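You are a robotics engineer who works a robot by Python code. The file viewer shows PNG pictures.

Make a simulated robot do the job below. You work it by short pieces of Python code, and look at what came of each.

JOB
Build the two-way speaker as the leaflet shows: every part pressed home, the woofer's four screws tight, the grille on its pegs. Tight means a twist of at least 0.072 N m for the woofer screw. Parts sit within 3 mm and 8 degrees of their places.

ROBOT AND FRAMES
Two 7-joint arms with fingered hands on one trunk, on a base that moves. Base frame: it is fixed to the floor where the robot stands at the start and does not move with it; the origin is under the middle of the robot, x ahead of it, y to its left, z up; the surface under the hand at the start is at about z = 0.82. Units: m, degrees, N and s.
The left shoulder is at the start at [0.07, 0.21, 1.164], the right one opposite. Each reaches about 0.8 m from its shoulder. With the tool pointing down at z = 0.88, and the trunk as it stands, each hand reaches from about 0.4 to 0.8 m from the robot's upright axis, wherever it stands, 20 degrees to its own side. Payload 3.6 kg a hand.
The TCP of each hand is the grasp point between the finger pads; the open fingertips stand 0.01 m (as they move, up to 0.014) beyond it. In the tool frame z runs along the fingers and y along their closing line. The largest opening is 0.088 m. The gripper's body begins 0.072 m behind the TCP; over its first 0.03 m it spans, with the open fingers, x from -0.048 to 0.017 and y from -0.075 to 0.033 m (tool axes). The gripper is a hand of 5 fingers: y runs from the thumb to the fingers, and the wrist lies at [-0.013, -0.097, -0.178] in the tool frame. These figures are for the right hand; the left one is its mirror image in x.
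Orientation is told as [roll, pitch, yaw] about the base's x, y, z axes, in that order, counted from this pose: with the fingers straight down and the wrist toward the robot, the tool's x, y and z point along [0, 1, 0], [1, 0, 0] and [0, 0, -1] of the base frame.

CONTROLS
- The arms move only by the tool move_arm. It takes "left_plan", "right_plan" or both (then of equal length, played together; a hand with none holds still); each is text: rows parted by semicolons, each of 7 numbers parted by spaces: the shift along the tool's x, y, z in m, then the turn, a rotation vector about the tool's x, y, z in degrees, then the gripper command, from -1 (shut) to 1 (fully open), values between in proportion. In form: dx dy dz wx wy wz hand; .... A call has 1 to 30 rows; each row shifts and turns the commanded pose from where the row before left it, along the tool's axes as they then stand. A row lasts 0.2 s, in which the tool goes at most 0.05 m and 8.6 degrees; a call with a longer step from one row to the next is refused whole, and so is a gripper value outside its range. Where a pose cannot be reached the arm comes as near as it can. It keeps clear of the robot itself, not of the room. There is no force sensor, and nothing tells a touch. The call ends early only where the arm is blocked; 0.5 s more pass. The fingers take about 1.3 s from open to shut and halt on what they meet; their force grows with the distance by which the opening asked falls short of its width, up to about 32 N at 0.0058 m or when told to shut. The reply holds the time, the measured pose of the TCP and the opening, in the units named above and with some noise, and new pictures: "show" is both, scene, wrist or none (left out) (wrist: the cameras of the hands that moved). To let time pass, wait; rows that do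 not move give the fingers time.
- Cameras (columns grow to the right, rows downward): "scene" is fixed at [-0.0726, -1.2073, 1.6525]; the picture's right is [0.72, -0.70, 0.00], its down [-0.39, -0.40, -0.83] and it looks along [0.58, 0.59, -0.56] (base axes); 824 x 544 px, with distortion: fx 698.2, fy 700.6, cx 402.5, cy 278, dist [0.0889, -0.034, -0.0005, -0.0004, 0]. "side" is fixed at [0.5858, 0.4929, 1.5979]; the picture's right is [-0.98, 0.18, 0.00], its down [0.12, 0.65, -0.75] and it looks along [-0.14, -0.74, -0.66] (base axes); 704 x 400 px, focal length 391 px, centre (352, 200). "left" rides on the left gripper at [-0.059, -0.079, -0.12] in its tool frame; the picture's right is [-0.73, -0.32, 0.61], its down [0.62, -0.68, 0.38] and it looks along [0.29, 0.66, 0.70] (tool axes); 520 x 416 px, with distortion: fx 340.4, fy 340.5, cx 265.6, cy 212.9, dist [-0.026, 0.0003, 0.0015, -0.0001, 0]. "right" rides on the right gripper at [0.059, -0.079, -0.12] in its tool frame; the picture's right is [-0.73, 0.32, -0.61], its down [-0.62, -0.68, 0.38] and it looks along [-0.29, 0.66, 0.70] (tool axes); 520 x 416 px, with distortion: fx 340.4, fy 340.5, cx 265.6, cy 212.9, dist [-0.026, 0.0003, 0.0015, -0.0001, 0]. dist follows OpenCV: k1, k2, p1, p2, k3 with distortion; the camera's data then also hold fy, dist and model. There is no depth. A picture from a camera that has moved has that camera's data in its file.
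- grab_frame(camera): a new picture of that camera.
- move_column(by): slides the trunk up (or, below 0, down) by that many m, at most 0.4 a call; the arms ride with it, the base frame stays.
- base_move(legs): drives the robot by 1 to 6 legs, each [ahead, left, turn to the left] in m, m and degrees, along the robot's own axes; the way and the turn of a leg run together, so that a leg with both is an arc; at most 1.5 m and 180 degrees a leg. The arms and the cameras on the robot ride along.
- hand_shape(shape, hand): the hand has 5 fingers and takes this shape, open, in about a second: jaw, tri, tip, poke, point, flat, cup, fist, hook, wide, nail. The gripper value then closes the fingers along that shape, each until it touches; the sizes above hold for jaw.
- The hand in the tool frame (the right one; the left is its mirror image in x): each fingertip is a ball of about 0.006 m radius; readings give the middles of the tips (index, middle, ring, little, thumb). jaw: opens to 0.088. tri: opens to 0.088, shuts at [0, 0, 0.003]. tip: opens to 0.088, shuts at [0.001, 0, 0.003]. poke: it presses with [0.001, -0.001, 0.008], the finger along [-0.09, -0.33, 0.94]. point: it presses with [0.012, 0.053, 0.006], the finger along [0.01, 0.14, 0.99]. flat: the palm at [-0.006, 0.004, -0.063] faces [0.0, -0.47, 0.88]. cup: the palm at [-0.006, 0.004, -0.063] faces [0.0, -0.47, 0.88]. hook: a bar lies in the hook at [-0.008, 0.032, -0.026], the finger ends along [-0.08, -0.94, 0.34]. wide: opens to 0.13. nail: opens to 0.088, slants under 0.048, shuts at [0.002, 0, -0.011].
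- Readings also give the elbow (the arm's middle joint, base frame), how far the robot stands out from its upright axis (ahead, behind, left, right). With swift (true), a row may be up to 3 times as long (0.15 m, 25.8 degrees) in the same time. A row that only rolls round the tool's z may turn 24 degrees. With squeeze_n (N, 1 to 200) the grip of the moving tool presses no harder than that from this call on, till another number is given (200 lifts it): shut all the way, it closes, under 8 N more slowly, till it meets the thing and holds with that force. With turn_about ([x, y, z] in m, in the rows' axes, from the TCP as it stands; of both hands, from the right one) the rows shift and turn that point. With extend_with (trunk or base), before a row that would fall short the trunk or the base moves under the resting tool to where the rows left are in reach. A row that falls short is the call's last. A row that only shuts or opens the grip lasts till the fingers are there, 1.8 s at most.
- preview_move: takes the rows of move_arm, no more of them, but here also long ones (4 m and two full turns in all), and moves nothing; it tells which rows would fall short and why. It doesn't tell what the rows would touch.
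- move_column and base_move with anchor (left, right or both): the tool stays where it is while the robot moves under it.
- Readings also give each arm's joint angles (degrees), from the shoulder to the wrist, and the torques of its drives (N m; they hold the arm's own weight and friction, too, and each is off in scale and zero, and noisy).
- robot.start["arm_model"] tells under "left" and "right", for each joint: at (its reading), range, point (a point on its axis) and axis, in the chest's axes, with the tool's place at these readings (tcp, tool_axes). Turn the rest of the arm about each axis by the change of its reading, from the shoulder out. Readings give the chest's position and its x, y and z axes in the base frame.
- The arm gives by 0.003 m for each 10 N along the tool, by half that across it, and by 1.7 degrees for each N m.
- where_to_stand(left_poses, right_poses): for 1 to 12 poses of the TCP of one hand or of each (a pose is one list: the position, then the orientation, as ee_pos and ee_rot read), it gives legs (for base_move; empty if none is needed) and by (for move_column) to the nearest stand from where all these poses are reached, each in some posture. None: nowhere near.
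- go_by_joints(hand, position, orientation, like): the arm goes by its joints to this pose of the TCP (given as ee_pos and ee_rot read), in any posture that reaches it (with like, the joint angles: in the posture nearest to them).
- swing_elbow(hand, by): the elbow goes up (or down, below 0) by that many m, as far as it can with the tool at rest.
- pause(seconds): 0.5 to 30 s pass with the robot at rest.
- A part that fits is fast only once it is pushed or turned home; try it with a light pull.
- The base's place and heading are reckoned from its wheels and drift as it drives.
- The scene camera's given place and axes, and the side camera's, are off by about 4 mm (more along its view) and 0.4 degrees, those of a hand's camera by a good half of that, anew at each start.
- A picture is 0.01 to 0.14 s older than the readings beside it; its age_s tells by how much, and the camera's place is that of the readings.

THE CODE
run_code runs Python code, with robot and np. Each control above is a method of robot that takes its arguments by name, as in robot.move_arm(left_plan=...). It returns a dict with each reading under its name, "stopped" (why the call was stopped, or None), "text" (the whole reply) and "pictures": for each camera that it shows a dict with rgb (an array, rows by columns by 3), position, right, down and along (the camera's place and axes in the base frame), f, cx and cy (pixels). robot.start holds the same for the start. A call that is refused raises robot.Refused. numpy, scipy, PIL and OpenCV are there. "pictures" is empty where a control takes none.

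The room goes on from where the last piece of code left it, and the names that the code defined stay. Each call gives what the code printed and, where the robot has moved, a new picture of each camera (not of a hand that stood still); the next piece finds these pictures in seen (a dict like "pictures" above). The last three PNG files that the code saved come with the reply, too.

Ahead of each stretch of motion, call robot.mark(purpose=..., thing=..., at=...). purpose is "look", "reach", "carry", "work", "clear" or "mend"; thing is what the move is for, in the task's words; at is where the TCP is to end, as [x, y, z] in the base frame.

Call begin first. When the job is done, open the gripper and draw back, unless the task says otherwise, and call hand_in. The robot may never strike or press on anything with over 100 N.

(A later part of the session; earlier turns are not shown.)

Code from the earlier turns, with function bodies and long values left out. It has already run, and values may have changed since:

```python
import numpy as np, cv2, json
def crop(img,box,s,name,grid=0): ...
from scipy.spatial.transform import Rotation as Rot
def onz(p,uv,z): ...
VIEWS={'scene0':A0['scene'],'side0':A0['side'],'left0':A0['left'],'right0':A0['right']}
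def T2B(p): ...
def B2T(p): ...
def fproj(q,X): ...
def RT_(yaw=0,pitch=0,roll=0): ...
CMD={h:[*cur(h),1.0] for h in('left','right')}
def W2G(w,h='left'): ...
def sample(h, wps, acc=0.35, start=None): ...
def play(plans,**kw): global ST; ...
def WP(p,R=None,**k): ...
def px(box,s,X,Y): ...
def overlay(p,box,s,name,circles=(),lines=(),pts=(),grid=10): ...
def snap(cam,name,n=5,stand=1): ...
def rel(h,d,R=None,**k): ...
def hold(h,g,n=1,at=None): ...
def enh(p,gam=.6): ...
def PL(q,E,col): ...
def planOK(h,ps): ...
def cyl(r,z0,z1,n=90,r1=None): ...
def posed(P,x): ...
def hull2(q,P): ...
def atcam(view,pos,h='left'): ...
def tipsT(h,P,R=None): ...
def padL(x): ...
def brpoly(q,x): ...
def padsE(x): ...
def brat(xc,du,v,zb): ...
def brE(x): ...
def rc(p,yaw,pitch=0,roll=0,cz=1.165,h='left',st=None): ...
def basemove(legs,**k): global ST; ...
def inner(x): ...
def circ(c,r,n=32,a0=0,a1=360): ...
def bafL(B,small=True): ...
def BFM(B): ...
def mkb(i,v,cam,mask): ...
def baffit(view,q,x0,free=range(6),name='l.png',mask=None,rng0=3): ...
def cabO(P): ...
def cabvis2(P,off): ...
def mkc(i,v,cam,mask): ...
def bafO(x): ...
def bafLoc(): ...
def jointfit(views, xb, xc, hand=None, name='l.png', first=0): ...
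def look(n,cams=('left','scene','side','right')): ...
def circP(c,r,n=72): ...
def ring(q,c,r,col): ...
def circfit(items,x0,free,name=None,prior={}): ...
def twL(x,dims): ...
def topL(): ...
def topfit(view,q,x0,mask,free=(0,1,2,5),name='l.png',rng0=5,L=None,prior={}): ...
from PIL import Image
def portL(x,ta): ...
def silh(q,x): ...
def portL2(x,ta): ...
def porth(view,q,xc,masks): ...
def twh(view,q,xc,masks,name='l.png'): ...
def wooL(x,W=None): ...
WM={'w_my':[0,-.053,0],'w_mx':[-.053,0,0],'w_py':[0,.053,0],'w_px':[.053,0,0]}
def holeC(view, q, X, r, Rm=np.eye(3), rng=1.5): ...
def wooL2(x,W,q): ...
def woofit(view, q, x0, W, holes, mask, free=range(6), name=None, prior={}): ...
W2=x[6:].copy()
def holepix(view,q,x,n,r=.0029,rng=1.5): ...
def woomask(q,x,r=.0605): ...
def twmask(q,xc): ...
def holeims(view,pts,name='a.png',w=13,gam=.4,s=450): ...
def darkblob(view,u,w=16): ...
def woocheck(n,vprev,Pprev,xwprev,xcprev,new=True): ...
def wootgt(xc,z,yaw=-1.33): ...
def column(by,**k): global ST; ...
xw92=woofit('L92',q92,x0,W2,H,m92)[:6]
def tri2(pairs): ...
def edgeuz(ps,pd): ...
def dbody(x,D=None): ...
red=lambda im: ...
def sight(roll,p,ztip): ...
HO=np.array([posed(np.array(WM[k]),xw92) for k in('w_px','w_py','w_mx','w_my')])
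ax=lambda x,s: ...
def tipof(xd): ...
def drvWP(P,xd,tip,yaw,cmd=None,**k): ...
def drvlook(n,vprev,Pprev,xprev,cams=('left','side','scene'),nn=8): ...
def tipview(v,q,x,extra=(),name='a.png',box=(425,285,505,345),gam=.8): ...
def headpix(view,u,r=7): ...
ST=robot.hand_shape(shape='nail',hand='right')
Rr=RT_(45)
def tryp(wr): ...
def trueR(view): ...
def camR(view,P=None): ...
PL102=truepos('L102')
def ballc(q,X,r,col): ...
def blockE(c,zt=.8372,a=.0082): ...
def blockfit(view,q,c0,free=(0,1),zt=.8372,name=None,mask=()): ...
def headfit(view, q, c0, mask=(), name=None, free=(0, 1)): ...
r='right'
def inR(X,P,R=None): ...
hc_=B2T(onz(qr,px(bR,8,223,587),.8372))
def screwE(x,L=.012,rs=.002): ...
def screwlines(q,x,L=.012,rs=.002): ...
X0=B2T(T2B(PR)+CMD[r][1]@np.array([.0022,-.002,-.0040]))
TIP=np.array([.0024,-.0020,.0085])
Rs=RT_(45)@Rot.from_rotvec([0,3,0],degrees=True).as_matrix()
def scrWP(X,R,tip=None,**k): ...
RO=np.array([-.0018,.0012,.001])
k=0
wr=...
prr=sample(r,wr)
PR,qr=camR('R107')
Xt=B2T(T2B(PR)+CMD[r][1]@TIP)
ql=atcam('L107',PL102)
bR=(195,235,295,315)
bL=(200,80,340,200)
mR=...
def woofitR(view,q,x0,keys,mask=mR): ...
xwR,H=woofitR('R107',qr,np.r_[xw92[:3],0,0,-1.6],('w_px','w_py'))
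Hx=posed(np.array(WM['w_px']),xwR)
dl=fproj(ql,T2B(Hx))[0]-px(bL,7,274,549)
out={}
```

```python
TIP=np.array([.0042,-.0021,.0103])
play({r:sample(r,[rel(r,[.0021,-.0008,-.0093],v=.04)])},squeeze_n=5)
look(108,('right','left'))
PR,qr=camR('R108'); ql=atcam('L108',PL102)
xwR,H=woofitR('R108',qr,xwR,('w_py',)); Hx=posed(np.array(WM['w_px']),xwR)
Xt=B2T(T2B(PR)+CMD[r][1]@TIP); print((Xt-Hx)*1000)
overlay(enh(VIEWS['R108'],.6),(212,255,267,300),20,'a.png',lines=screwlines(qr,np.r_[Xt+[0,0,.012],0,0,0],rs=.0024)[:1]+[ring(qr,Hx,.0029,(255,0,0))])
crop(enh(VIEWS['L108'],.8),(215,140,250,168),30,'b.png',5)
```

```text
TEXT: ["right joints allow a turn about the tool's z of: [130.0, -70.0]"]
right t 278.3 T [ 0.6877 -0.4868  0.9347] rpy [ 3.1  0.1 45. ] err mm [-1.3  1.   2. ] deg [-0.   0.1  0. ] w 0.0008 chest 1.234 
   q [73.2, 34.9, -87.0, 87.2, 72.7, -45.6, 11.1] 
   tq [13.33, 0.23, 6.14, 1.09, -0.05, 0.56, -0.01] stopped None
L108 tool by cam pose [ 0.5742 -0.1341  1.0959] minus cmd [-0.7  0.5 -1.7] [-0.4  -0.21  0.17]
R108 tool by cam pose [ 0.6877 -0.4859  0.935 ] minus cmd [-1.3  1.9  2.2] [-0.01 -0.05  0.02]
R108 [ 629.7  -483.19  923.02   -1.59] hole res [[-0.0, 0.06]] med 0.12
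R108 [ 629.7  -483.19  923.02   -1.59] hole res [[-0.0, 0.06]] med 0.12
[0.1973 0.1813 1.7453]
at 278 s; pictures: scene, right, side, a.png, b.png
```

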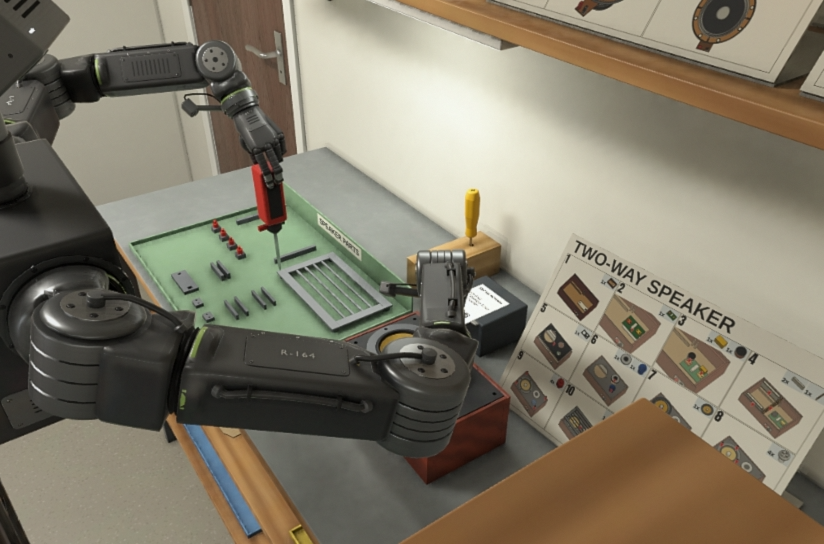

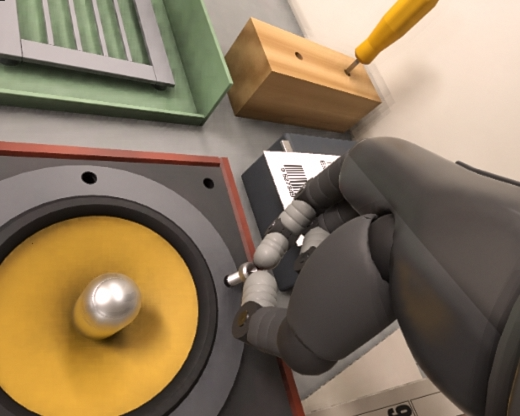

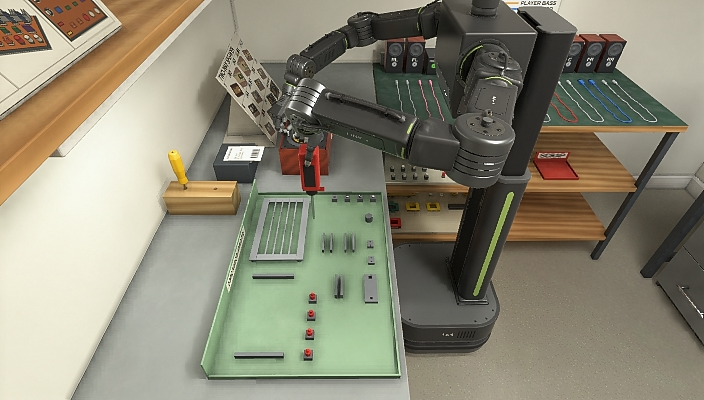

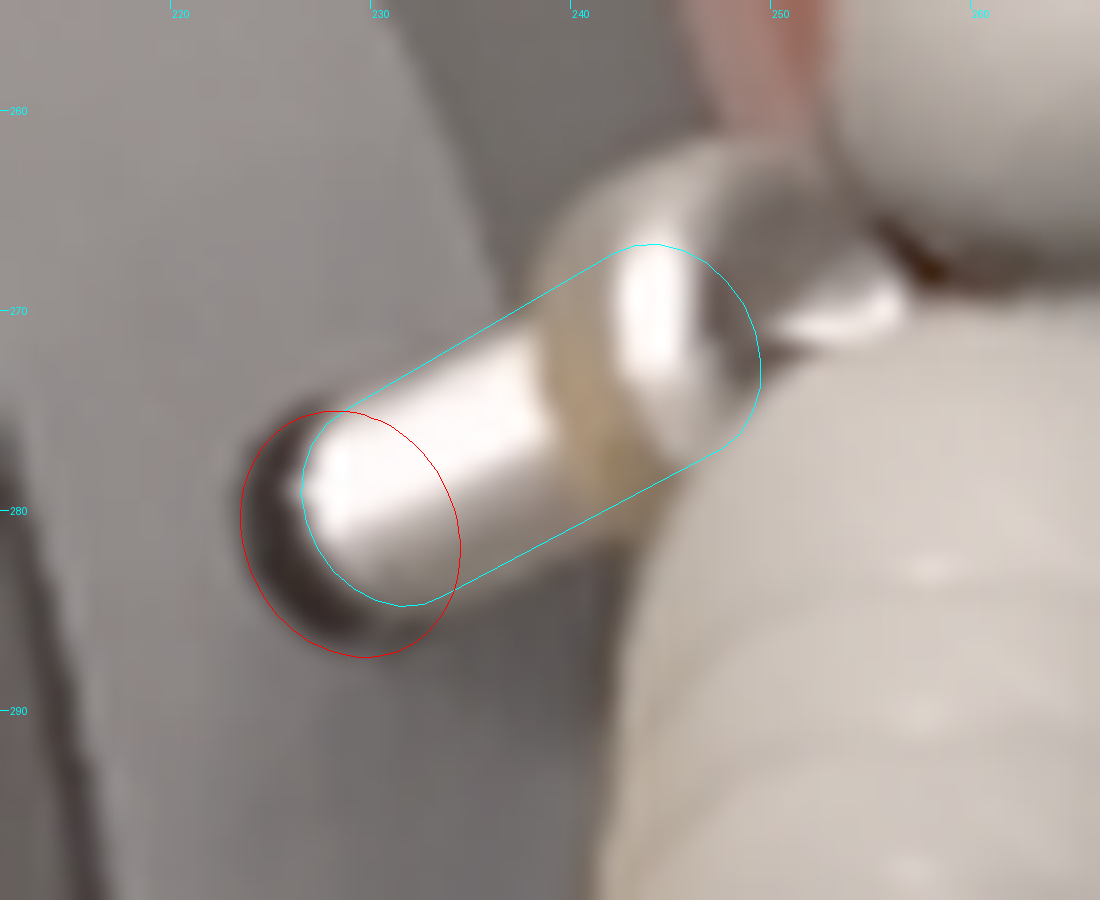

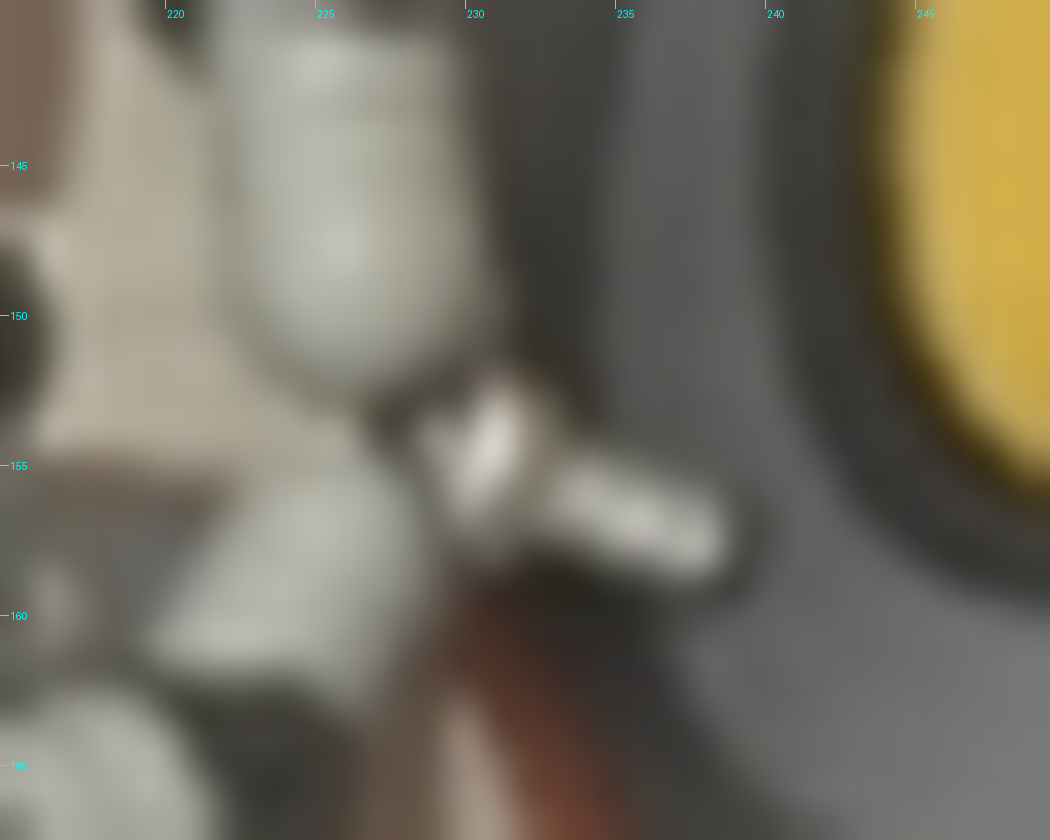

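```python
play({r:sample(r,[rel(r,[-.0002,-.0002,-.0065],v=.012)])},squeeze_n=5)
look(109,('right','left'))
PR,qr=camR('R109')
xwR,H=woofitR('R109',qr,xwR,('w_py',)); Hx=posed(np.array(WM['w_px']),xwR)
Xt=B2T(T2B(PR)+CMD[r][1]@TIP); print((Xt-Hx)*1000)
overlay(enh(VIEWS['R109'],.6),(212,255,267,300),20,'a.png',lines=screwlines(qr,np.r_[Xt+[0,0,.012],0,0,0],rs=.0024)[:1]+[ring(qr,Hx,.0029,(255,0,0))])
crop(enh(VIEWS['L109'],.8),(215,140,250,168),30,'b.png',5)
```

```text
TEXT: ["right joints allow a turn about the tool's z of: [130.0, -70.0]"]
right t 279.4 T [ 0.6883 -0.4862  0.9282] rpy [ 3.  0. 45.] err mm [-0.5  1.7  2. ] deg [-0. -0.  0.] w 0.0 chest 1.234 
   q [72.4, 34.8, -87.2, 86.7, 72.2, -44.9, 11.0] 
   tq [13.62, 0.26, 6.2, 1.27, 0.07, 0.44, 0.03] stopped None
L109 tool by cam pose [ 0.5741 -0.134   1.096 ] minus cmd [-0.8  0.6 -1.6] [-0.4  -0.21  0.17]
R109 tool by cam pose [ 0.6883 -0.4865  0.9285] minus cmd [-0.5  1.5  2.2] [-0.04 -0.13 -0.02]
R109 [ 630.43 -483.05  923.37   -1.59] hole res [[-0.0, 0.08]] med 0.12
R109 [ 630.43 -483.05  923.37   -1.59] hole res [[-0.0, 0.08]] med 0.12
[ 0.0595  0.0229 -5.0974]
at 279 s; pictures: scene, right, side, a.png, b.png
```

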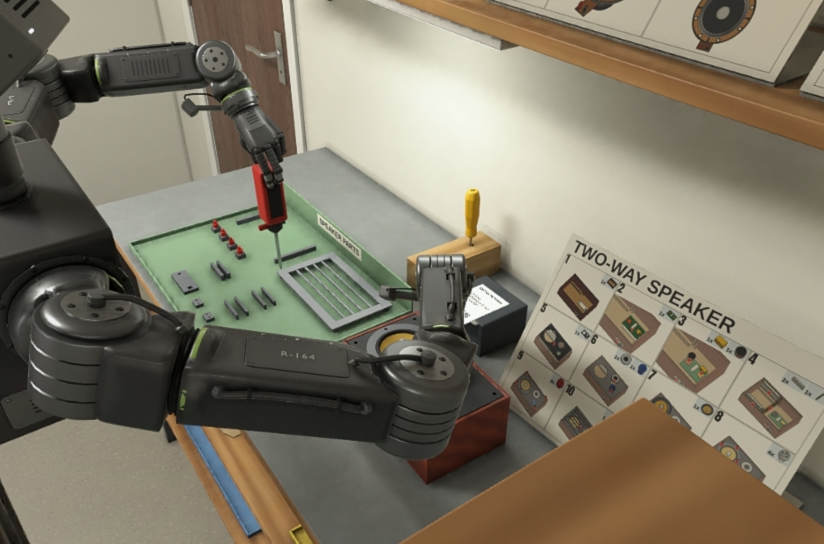

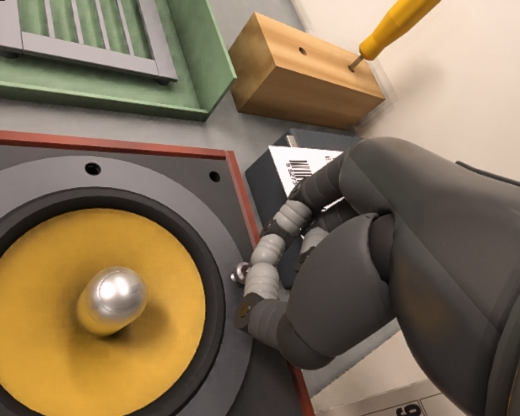

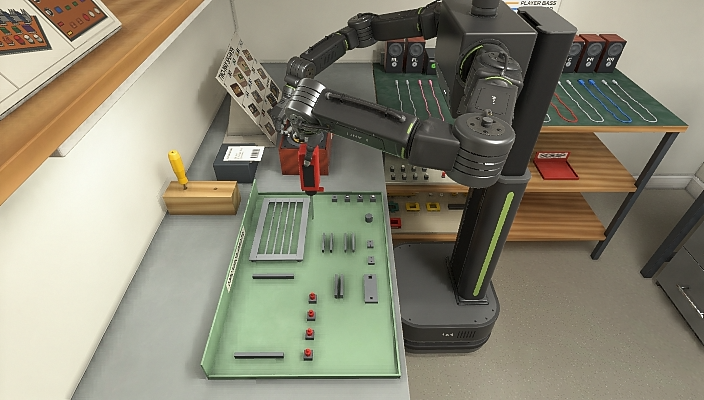

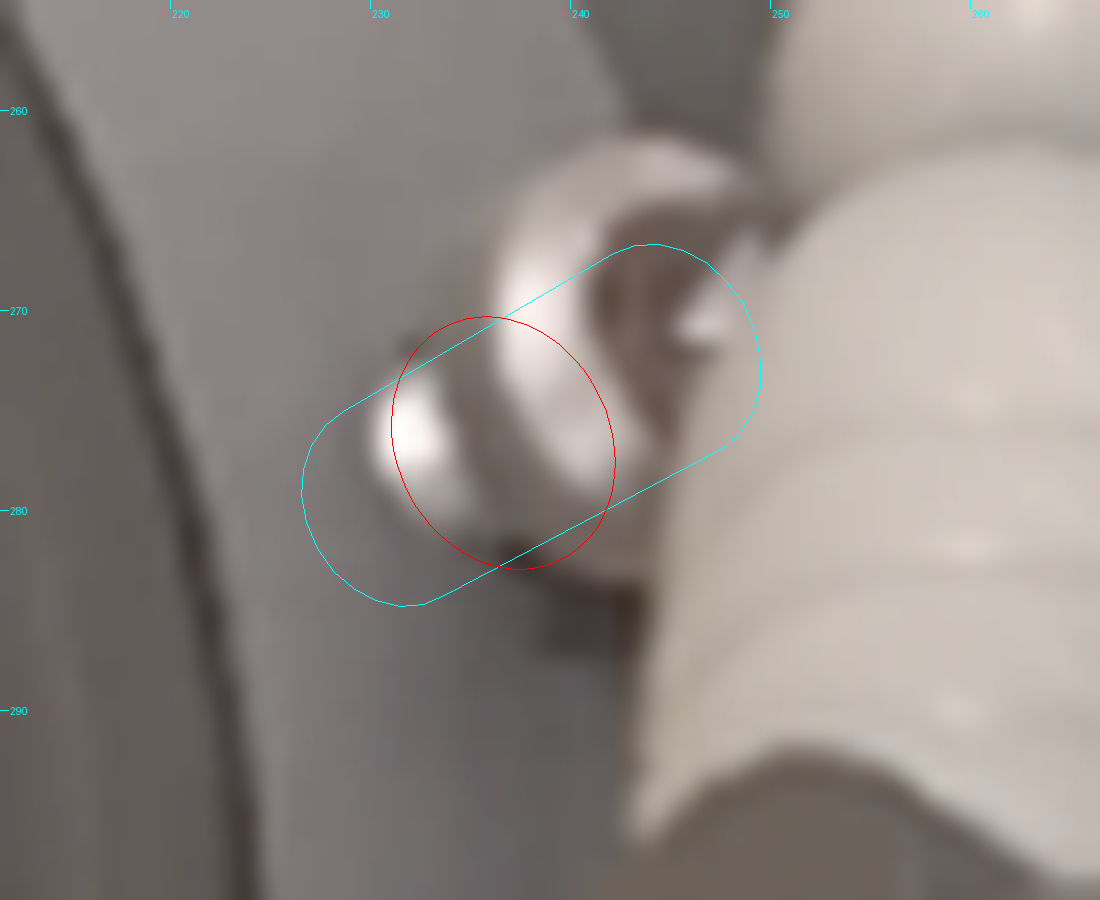

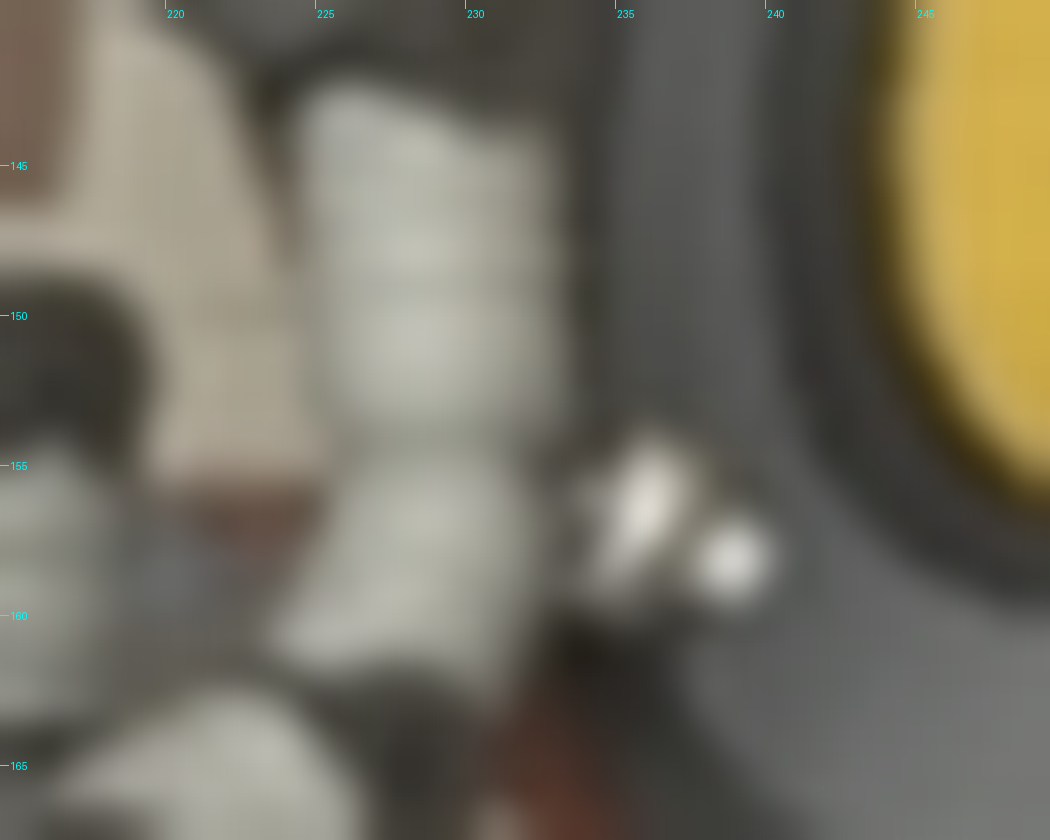

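```python
BL=np.array([[.53303,-.28594,.8372],[.49499,-.28614,.8372],[.45695,-.28643,.8372],[.4189,-.2867,.8372]])
NO=np.array([.0022,-.0003,0]); g0=W2G(.0125)
def toscrew(i):
    tgt=BL[i]-B2T(Rr@NO)+[0,0,.004]-RO
    a=CMD[r]; st=(a[0]+[0,0,.002],a[1],g0)
    wr=[dict(p=a[0]+[0,0,.04],v=.1,b=.015),WP([tgt[0]+.02,-.35,.965],Rr,b=.04),WP(tgt+[0,0,.035],Rr,b=.015,v=.18),WP(tgt,Rr,v=.06)]
    ps=[st]+sample(r,wr,start=st); return ps,tgt
robot.mark(purpose='clear',thing='woofer screw',at=list(CMD[r][0]+[0,0,.04]))
ps,tgt=toscrew(1); print(len(ps),min(B2T(p[0])[2] for p in ps[4:] if B2T(p[0])[1]<-.36))
robot.mark(purpose='reach',thing='woofer screw',at=list(T2B(tgt)))
if planOK(r,ps): play({r:ps},squeeze_n=5)
look(110)
def screwhover(n,i):
    v='R%d'%n; PR,qr=camR(v); tp=tipsT(r,PR)
    thumb=np.array([(236,300),(238,283),(246,274),(258,272),(270,280),(274,300),(270,340),(225,340)],float)
    xb=blockfit(v,qr,BL[i],free=(0,1),mask=[thumb]); print('block in tool',inR(xb[:3],PR),ST['right_fingertips'][0],ST['right_fingertips'][4])
    overlay(enh(VIEWS[v],.7),(205,225,305,315),11,'a.png',lines=[ballc(qr,tp[j],.006,(0,255,255)) for j in(0,4)]+PL(qr,blockE(xb)[:4],(255,255,0))+[ring(qr,xb[:3]+[0,0,.0033],.003,(255,0,0))])
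    return PR,qr,xb
PR,qr,xb=screwhover(110,1)
u=fproj(atcam('L110',PL102),T2B(BL[1]))[0].astype(int); crop(enh(VIEWS['L110'],.7),(u[0]-35,u[1]-35,u[0]+35,u[1]+35),12,'b.png',10)
crop(enh(VIEWS['L110'],.7),(215,90,315,190),9,'c.png',10)
```

```text
16 0.9652493752442566
TEXT: ["right joints allow a turn about the tool's z of: [70.0, -40.0]"]
right t 283.1 T [ 0.4963 -0.2875  0.8413] rpy [-0.   0.1 44.8] err mm [-2.3  1.2  1.1] deg [-0.1  0.1 -0.2] w 0.0125 chest 1.2315 
   q [59.8, 9.0, -99.3, 100.1, 25.5, -61.7, 61.8] 
   tq [10.52, -3.03, 5.55, 2.77, -0.33, 0.32, 0.0] stopped None
L110 tool by cam pose [ 0.5741 -0.1339  1.0959] minus cmd [-0.8  0.7 -1.7] [-0.4  -0.21  0.18]
R110 tool by cam pose [ 0.4982 -0.2868  0.8406] minus cmd [-0.4  1.9  0.4] [-0.18  0.08 -0.11]
edgefit [ 494.91 -286.29] n 46 med 0.08 sd [0.28 0.17]
block in tool [ 2.2267 -1.0256  3.7568] [0.0023, 0.0122, -0.0101] [0.0024, -0.0134, -0.0113]
at 283 s; pictures: scene, right, side, a.png, b.png, c.png
```

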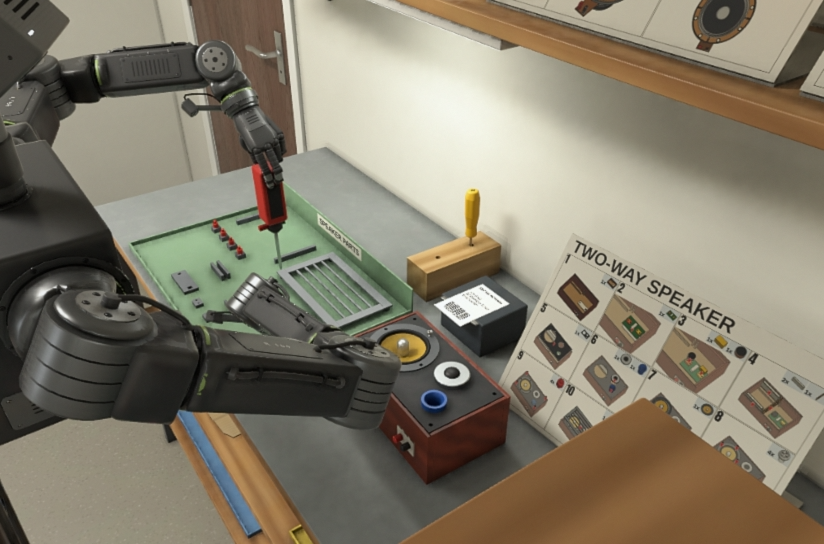

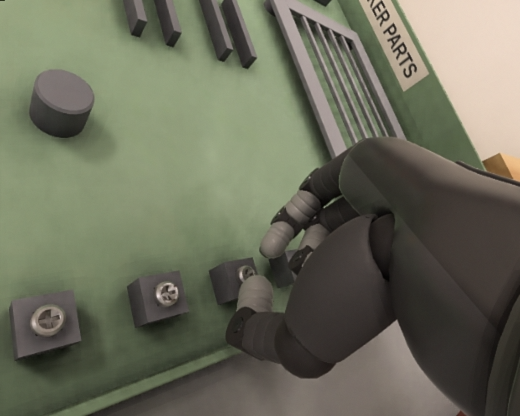

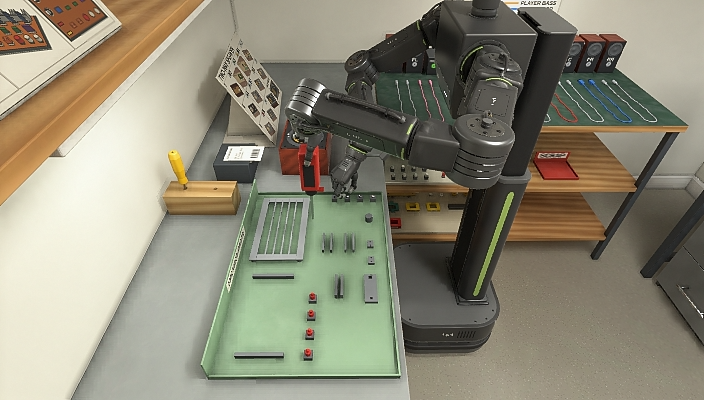

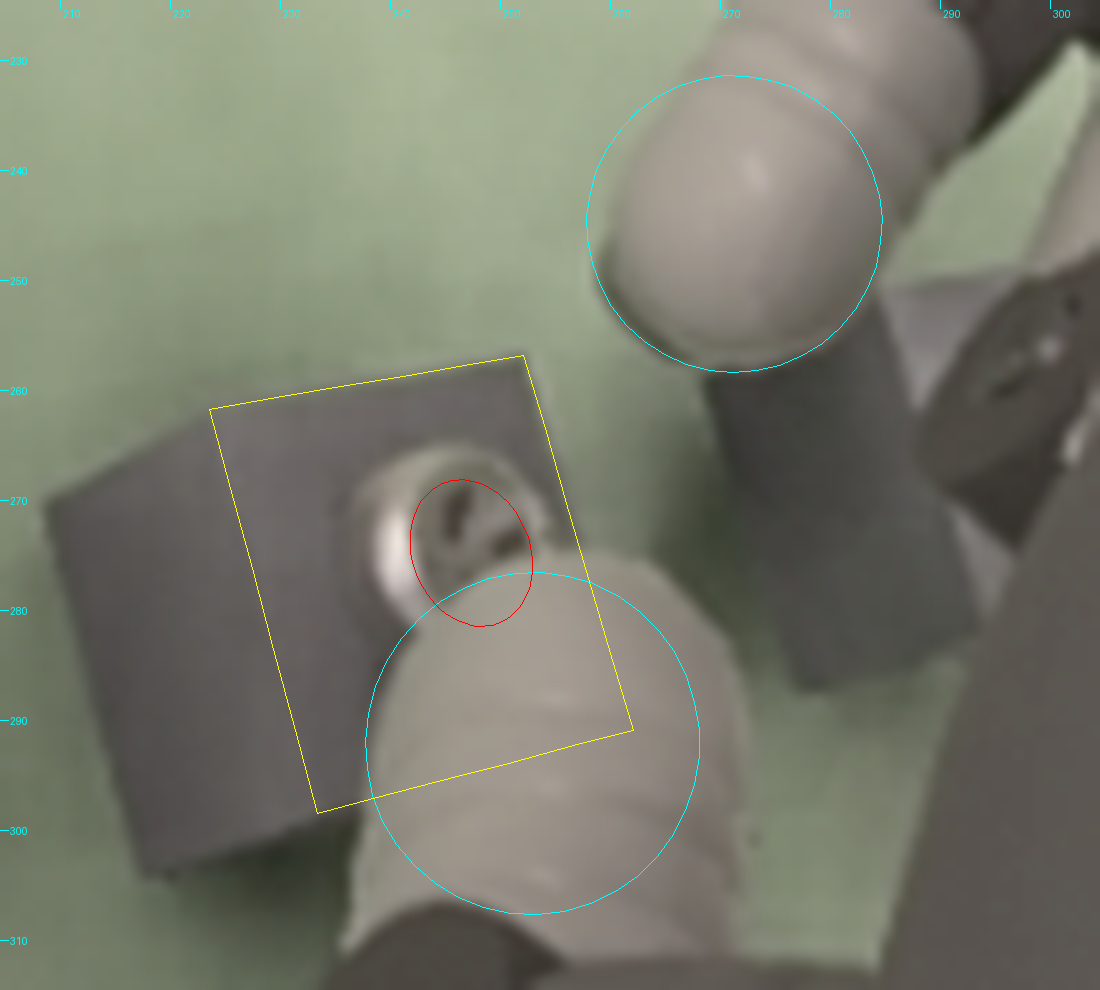

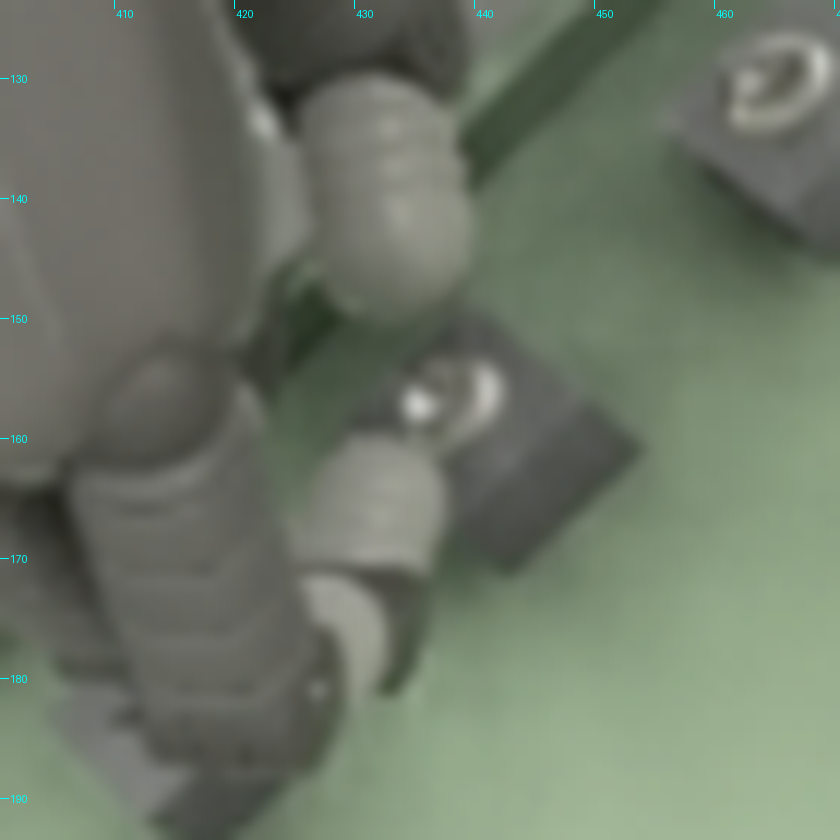

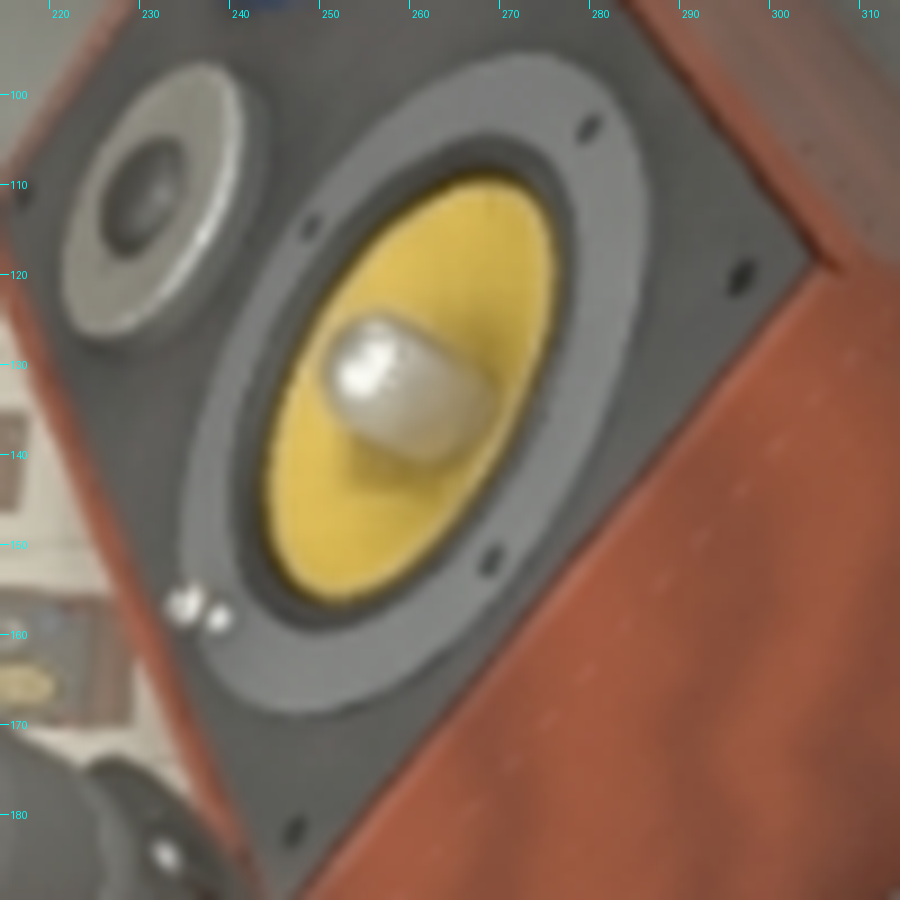

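```python
def pickscrew(head,zt,n):
    dt=np.array([head[0]-1.5,head[1]+1.2,0])/1000; d=B2T(CMD[r][1]@dt); print('shift',d*1000)
    dz=-(zt+3.9+1.5)/1000
    ps=sample(r,[rel(r,d+[0,0,-.002],v=.02,b=.001),rel(r,d+[0,0,dz],v=.02)]); ps+=hold(r,-1.,1,at=ps[-1])
    play({r:ps},squeeze_n=5); snap('right','R%dc'%n,n=3)
    robot.mark(purpose='carry',thing='woofer screw',at=list(CMD[r][0]+[0,0,.024]))
    play({r:sample(r,[rel(r,[.0003,.0003,.024],v=.035)])},squeeze_n=5)
    look(n,('right','left')); print(ST['right_fingertips'][0],ST['right_fingertips'][4])
    Image.fromarray(np.hstack([enh(VIEWS[k],.7)[235:315,205:295] for k in('R%dc'%n,'R%d'%n)])).resize((1620,720),Image.LANCZOS).save('a.png')
pickscrew((2.3,-.5),3.76,111)
crop(enh(VIEWS['L111'],.7),(405,120,465,180),14,'b.png',10)
```

```text
shift [-0.0707  1.0607  0.    ]
TEXT: ["right joints allow a turn about the tool's z of: [30.0, -40.0]"]
right t 284.8 T [ 0.4968 -0.2865  0.8333] rpy [ 0.3  0.  45. ] err mm [-1.7  1.1  2.3] deg [0.2 0.2 0. ] w 0.0058 chest 1.2315 
   q [58.9, 8.8, -99.5, 98.8, 24.7, -60.7, 61.7] 
   tq [8.81, -1.9, 3.03, 2.17, 0.44, -0.17, -0.08] stopped None
R111c tool by cam pose [ 0.4971 -0.2859  0.8337] minus cmd [-1.4  1.7  2.6] [ 0.06  0.02 -0.12]
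TEXT: ["right joints allow a turn about the tool's z of: [70.0, -40.0]"]
right t 286.1 T [ 0.4969 -0.2862  0.8566] rpy [ 0.   0.1 45. ] err mm [-1.9  1.1  1.6] deg [-0.1  0.1  0. ] w 0.0043 chest 1.2321 
   q [61.4, 9.0, -98.7, 101.7, 27.1, -63.2, 61.9] 
   tq [11.38, -1.89, 5.8, 2.81, -0.26, 0.26, -0.01] stopped None
L111 tool by cam pose [ 0.574  -0.1339  1.0959] minus cmd [-0.9  0.7 -1.7] [-0.41 -0.21  0.17]
R111 tool by cam pose [ 0.4973 -0.2846  0.856 ] minus cmd [-1.5  2.7  0.9] [-0.05  0.02 -0.14]
[0.003, 0.0064, -0.0109] [0.0021, -0.0096, -0.0125]
at 286 s; pictures: scene, right, side, a.png, b.png
```

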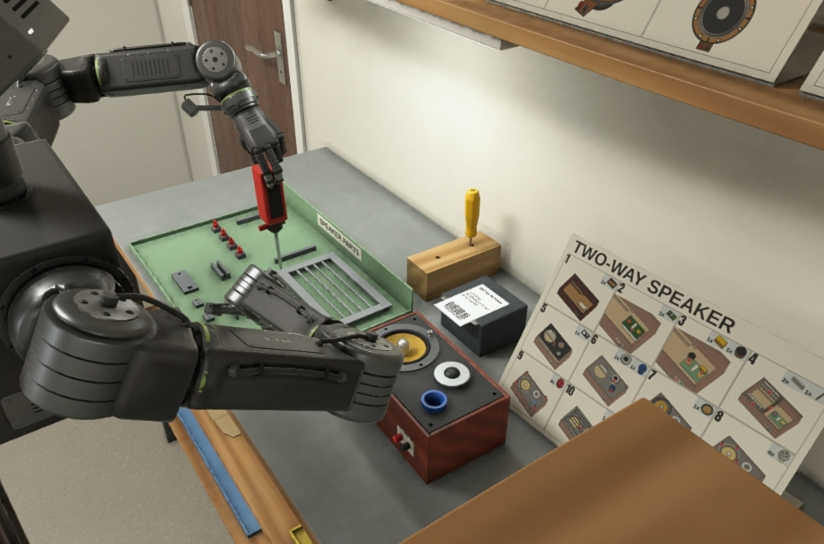

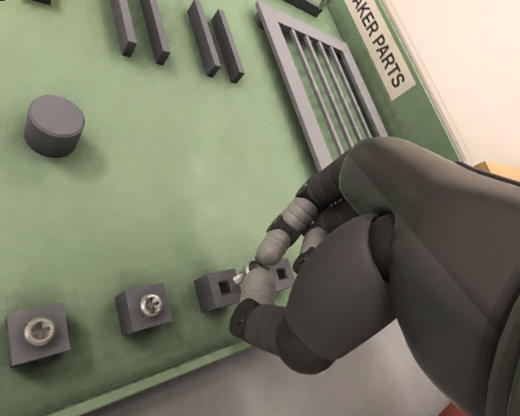

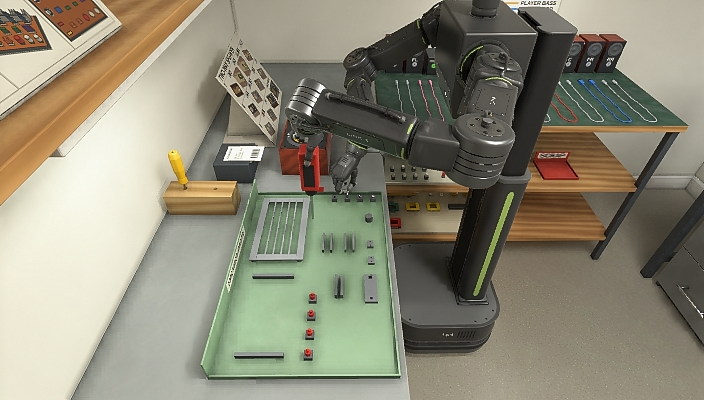

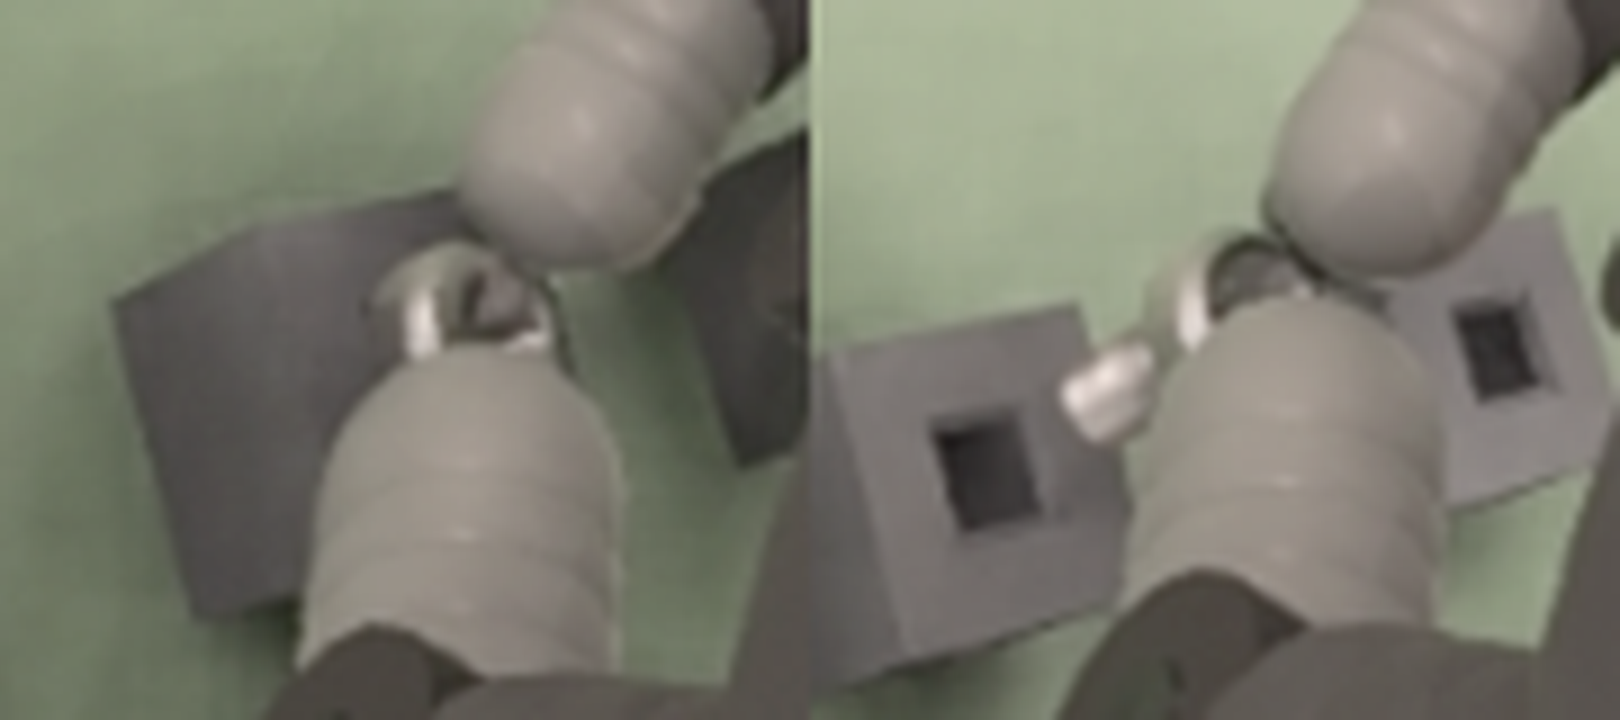

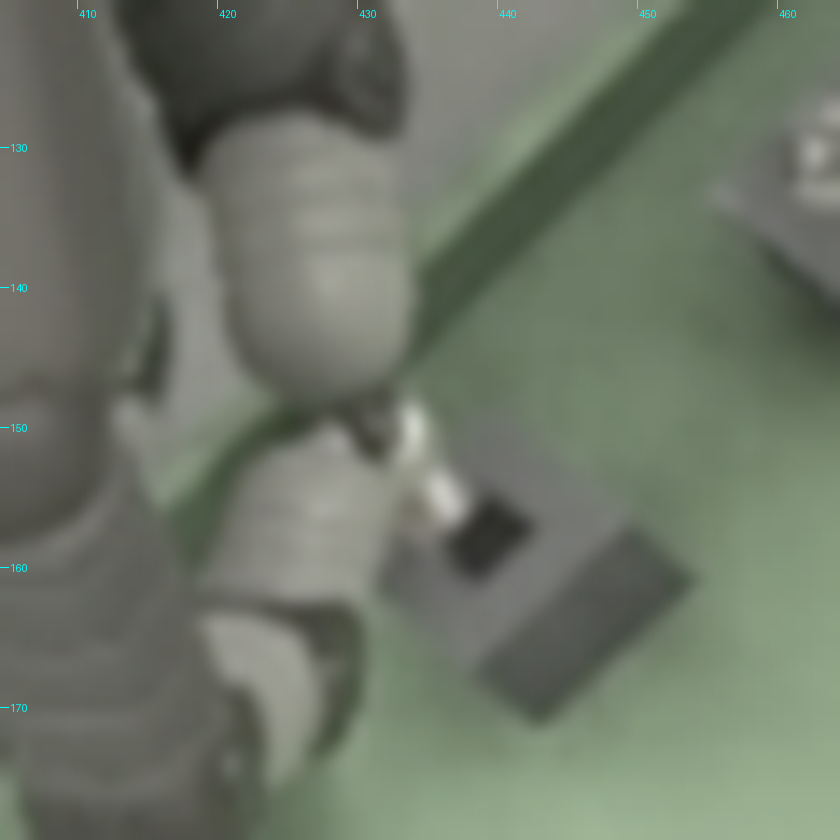

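```python
HR=np.array([posed(np.array(WM[k_]),np.r_[.6302,-.4831,.9231,0,0,-1.57]) for k_ in('w_px','w_py','w_mx','w_my')]); HK=('w_px','w_py','w_mx','w_my')
RO=np.array([-.0010,.0014,.002])
def carryscrew(k,n,via=None):
    global PR,qr,xwR
    p0=B2T(CMD[r][0]); wr=[WP([p0[0]+.15*(HR[k][0]-p0[0]),p0[1]-.02,.953],Rr,v=.22,b=.05)]+([] if via is None else [scrWP(via,Rs,b=.03)])+[scrWP(HR[k]+[0,0,.024],Rs,b=.012,v=.22),scrWP(HR[k]+[0,0,.010],Rs,v=.07)]
    ps=sample(r,wr,acc=.45); print(len(ps),[np.round(B2T(p[0]),3).tolist() for p in ps])
    if planOK(r,ps): play({r:ps},squeeze_n=5)
    look(n,('right','left')); PR,qr=camR('R%d'%n)
    Xt=B2T(T2B(PR)+CMD[r][1]@TIP)
    overlay(enh(VIEWS['R%d'%n],.6),(205,250,270,305),18,'a.png',lines=[ring(qr,HR[k],.0029,(255,0,0)),ring(qr,Xt,.0023,(0,255,255))])
    u=(fproj(atcam('L%d'%n,PL102),T2B(HR[k]))[0]+[2.5,-1.4]).astype(int); b=(u[0]-23,u[1]-17,u[0]+12,u[1]+11); print(b)
    crop(enh(VIEWS['L%d'%n],.8),b,30,'b.png',5); return b
bL=carryscrew(1,112)
```

```text
10 [[0.5, -0.289, 0.862], [0.505, -0.293, 0.883], [0.512, -0.301, 0.917], [0.53, -0.32, 0.946], [0.557, -0.348, 0.954], [0.584, -0.377, 0.954], [0.611, -0.405, 0.955], [0.63, -0.426, 0.955], [0.637, -0.433, 0.948], [0.637, -0.433, 0.941]]
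TEXT: ["right joints allow a turn about the tool's z of: [130.0, -90.0]"]
right t 288.5 T [ 0.636  -0.4315  0.9436] rpy [ 3.1  0.3 45.1] err mm [-1.5  1.9  2.4] deg [-0.1  0.3  0.1] w 0.0 chest 1.2317 
   q [73.7, 32.4, -88.8, 98.7, 60.8, -50.0, 29.3] 
   tq [13.03, -0.34, 6.1, 1.73, -0.17, 0.44, 0.06] stopped None
L112 tool by cam pose [ 0.5741 -0.1339  1.0959] minus cmd [-0.8  0.7 -1.7] [-0.41 -0.21  0.17]
R112 tool by cam pose [ 0.6363 -0.4312  0.9421] minus cmd [-1.1  2.1  1. ] [-0.16  0.12  0.1 ]
(np.int64(246), np.int64(134), np.int64(281), np.int64(162))
at 288 s; pictures: scene, right, side, a.png, b.png
```

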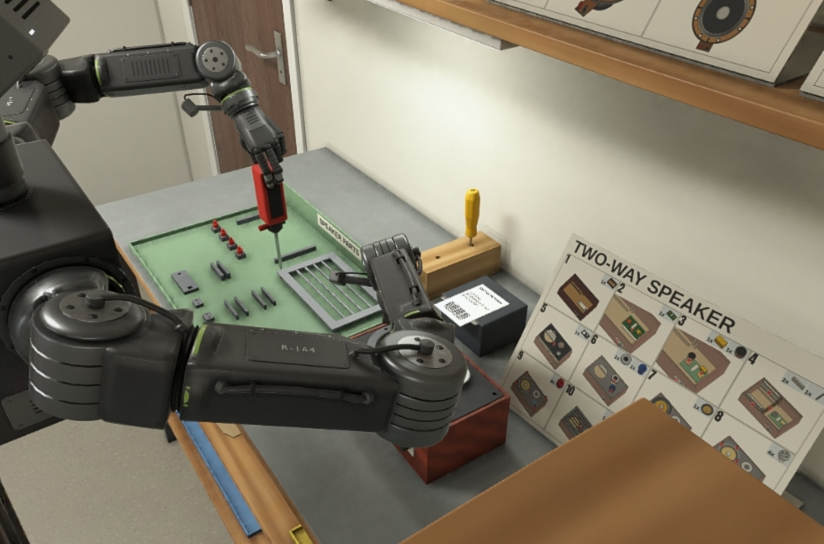

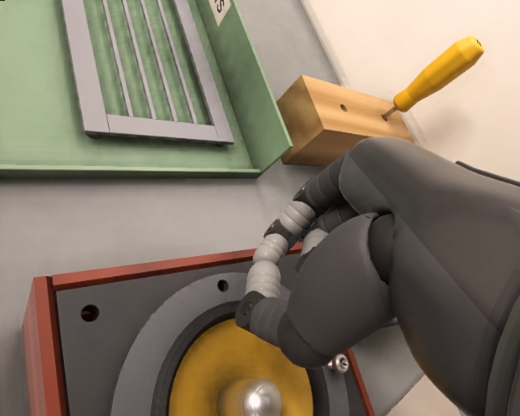

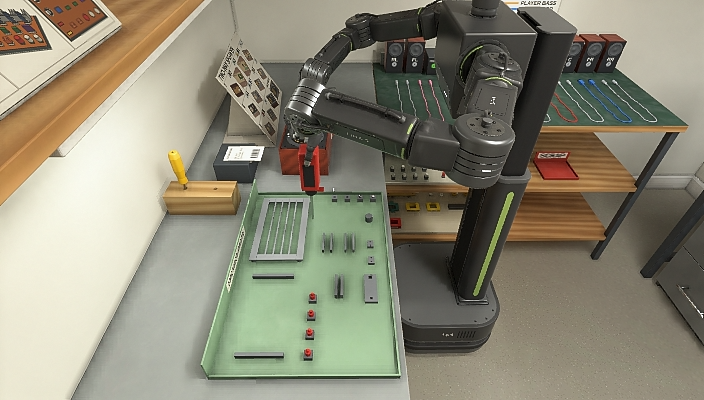

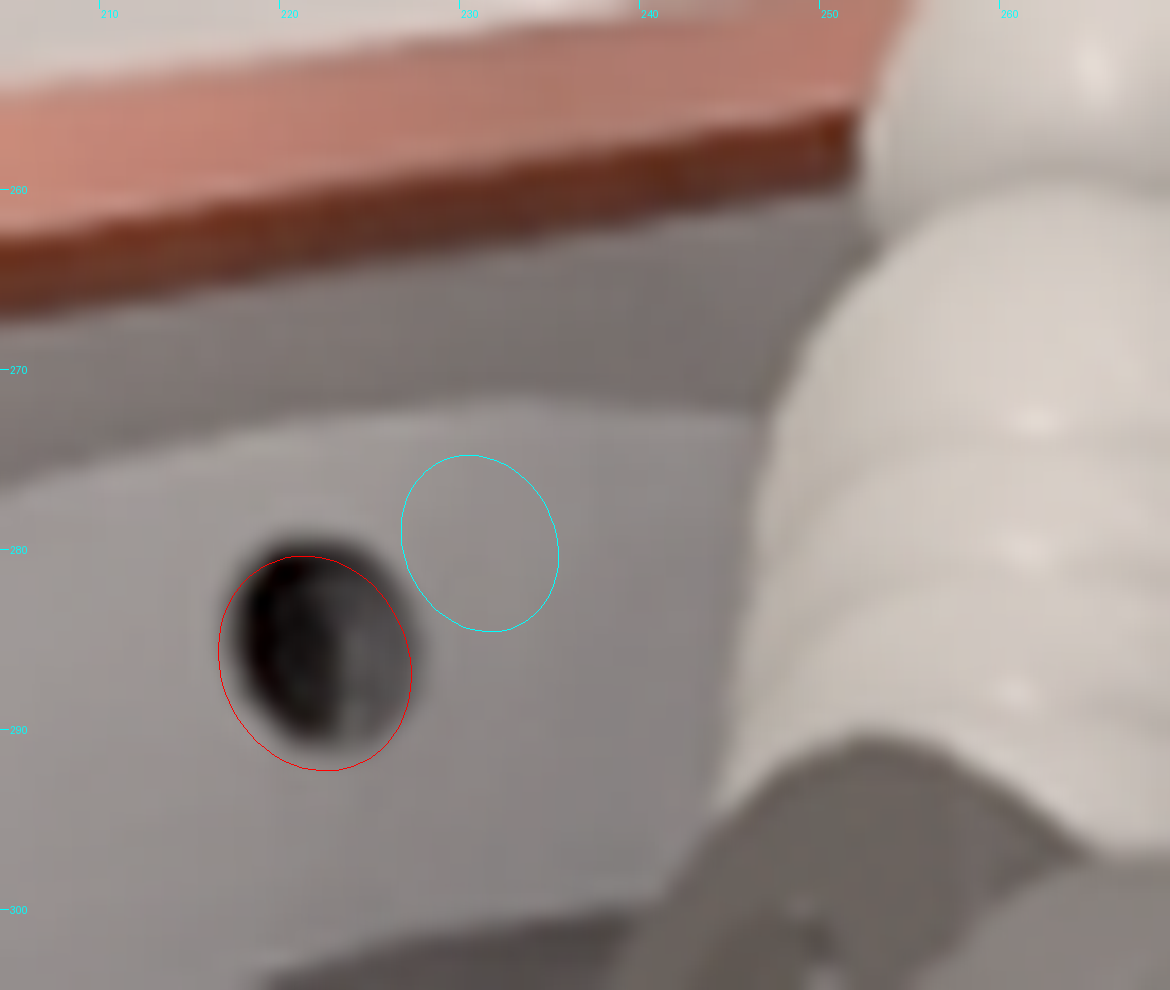

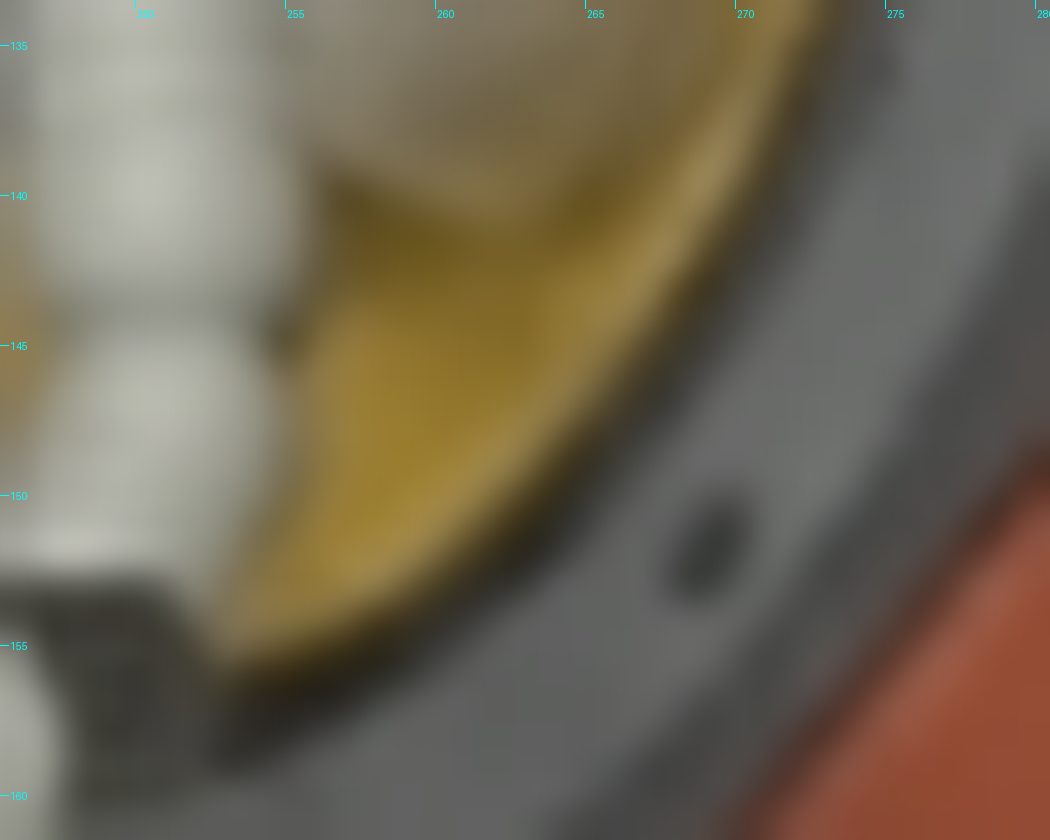

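```python
look(112,('side','scene')); snap('left','L112',n=10)
crop(enh(VIEWS['L112'],.8),(300,60,520,260),5,'a.png',10)
crop(enh(VIEWS['D112'],.8),(305,165,375,215),14,'b.png',10)
crop(enh(VIEWS['R112'],.8),(0,130,260,330),4,'c.png',10)
```

```text
L112 tool by cam pose [ 0.5741 -0.1339  1.0959] minus cmd [-0.8  0.7 -1.7] [-0.41 -0.21  0.17]
at 288 s; pictures: a.png, b.png, c.png
```

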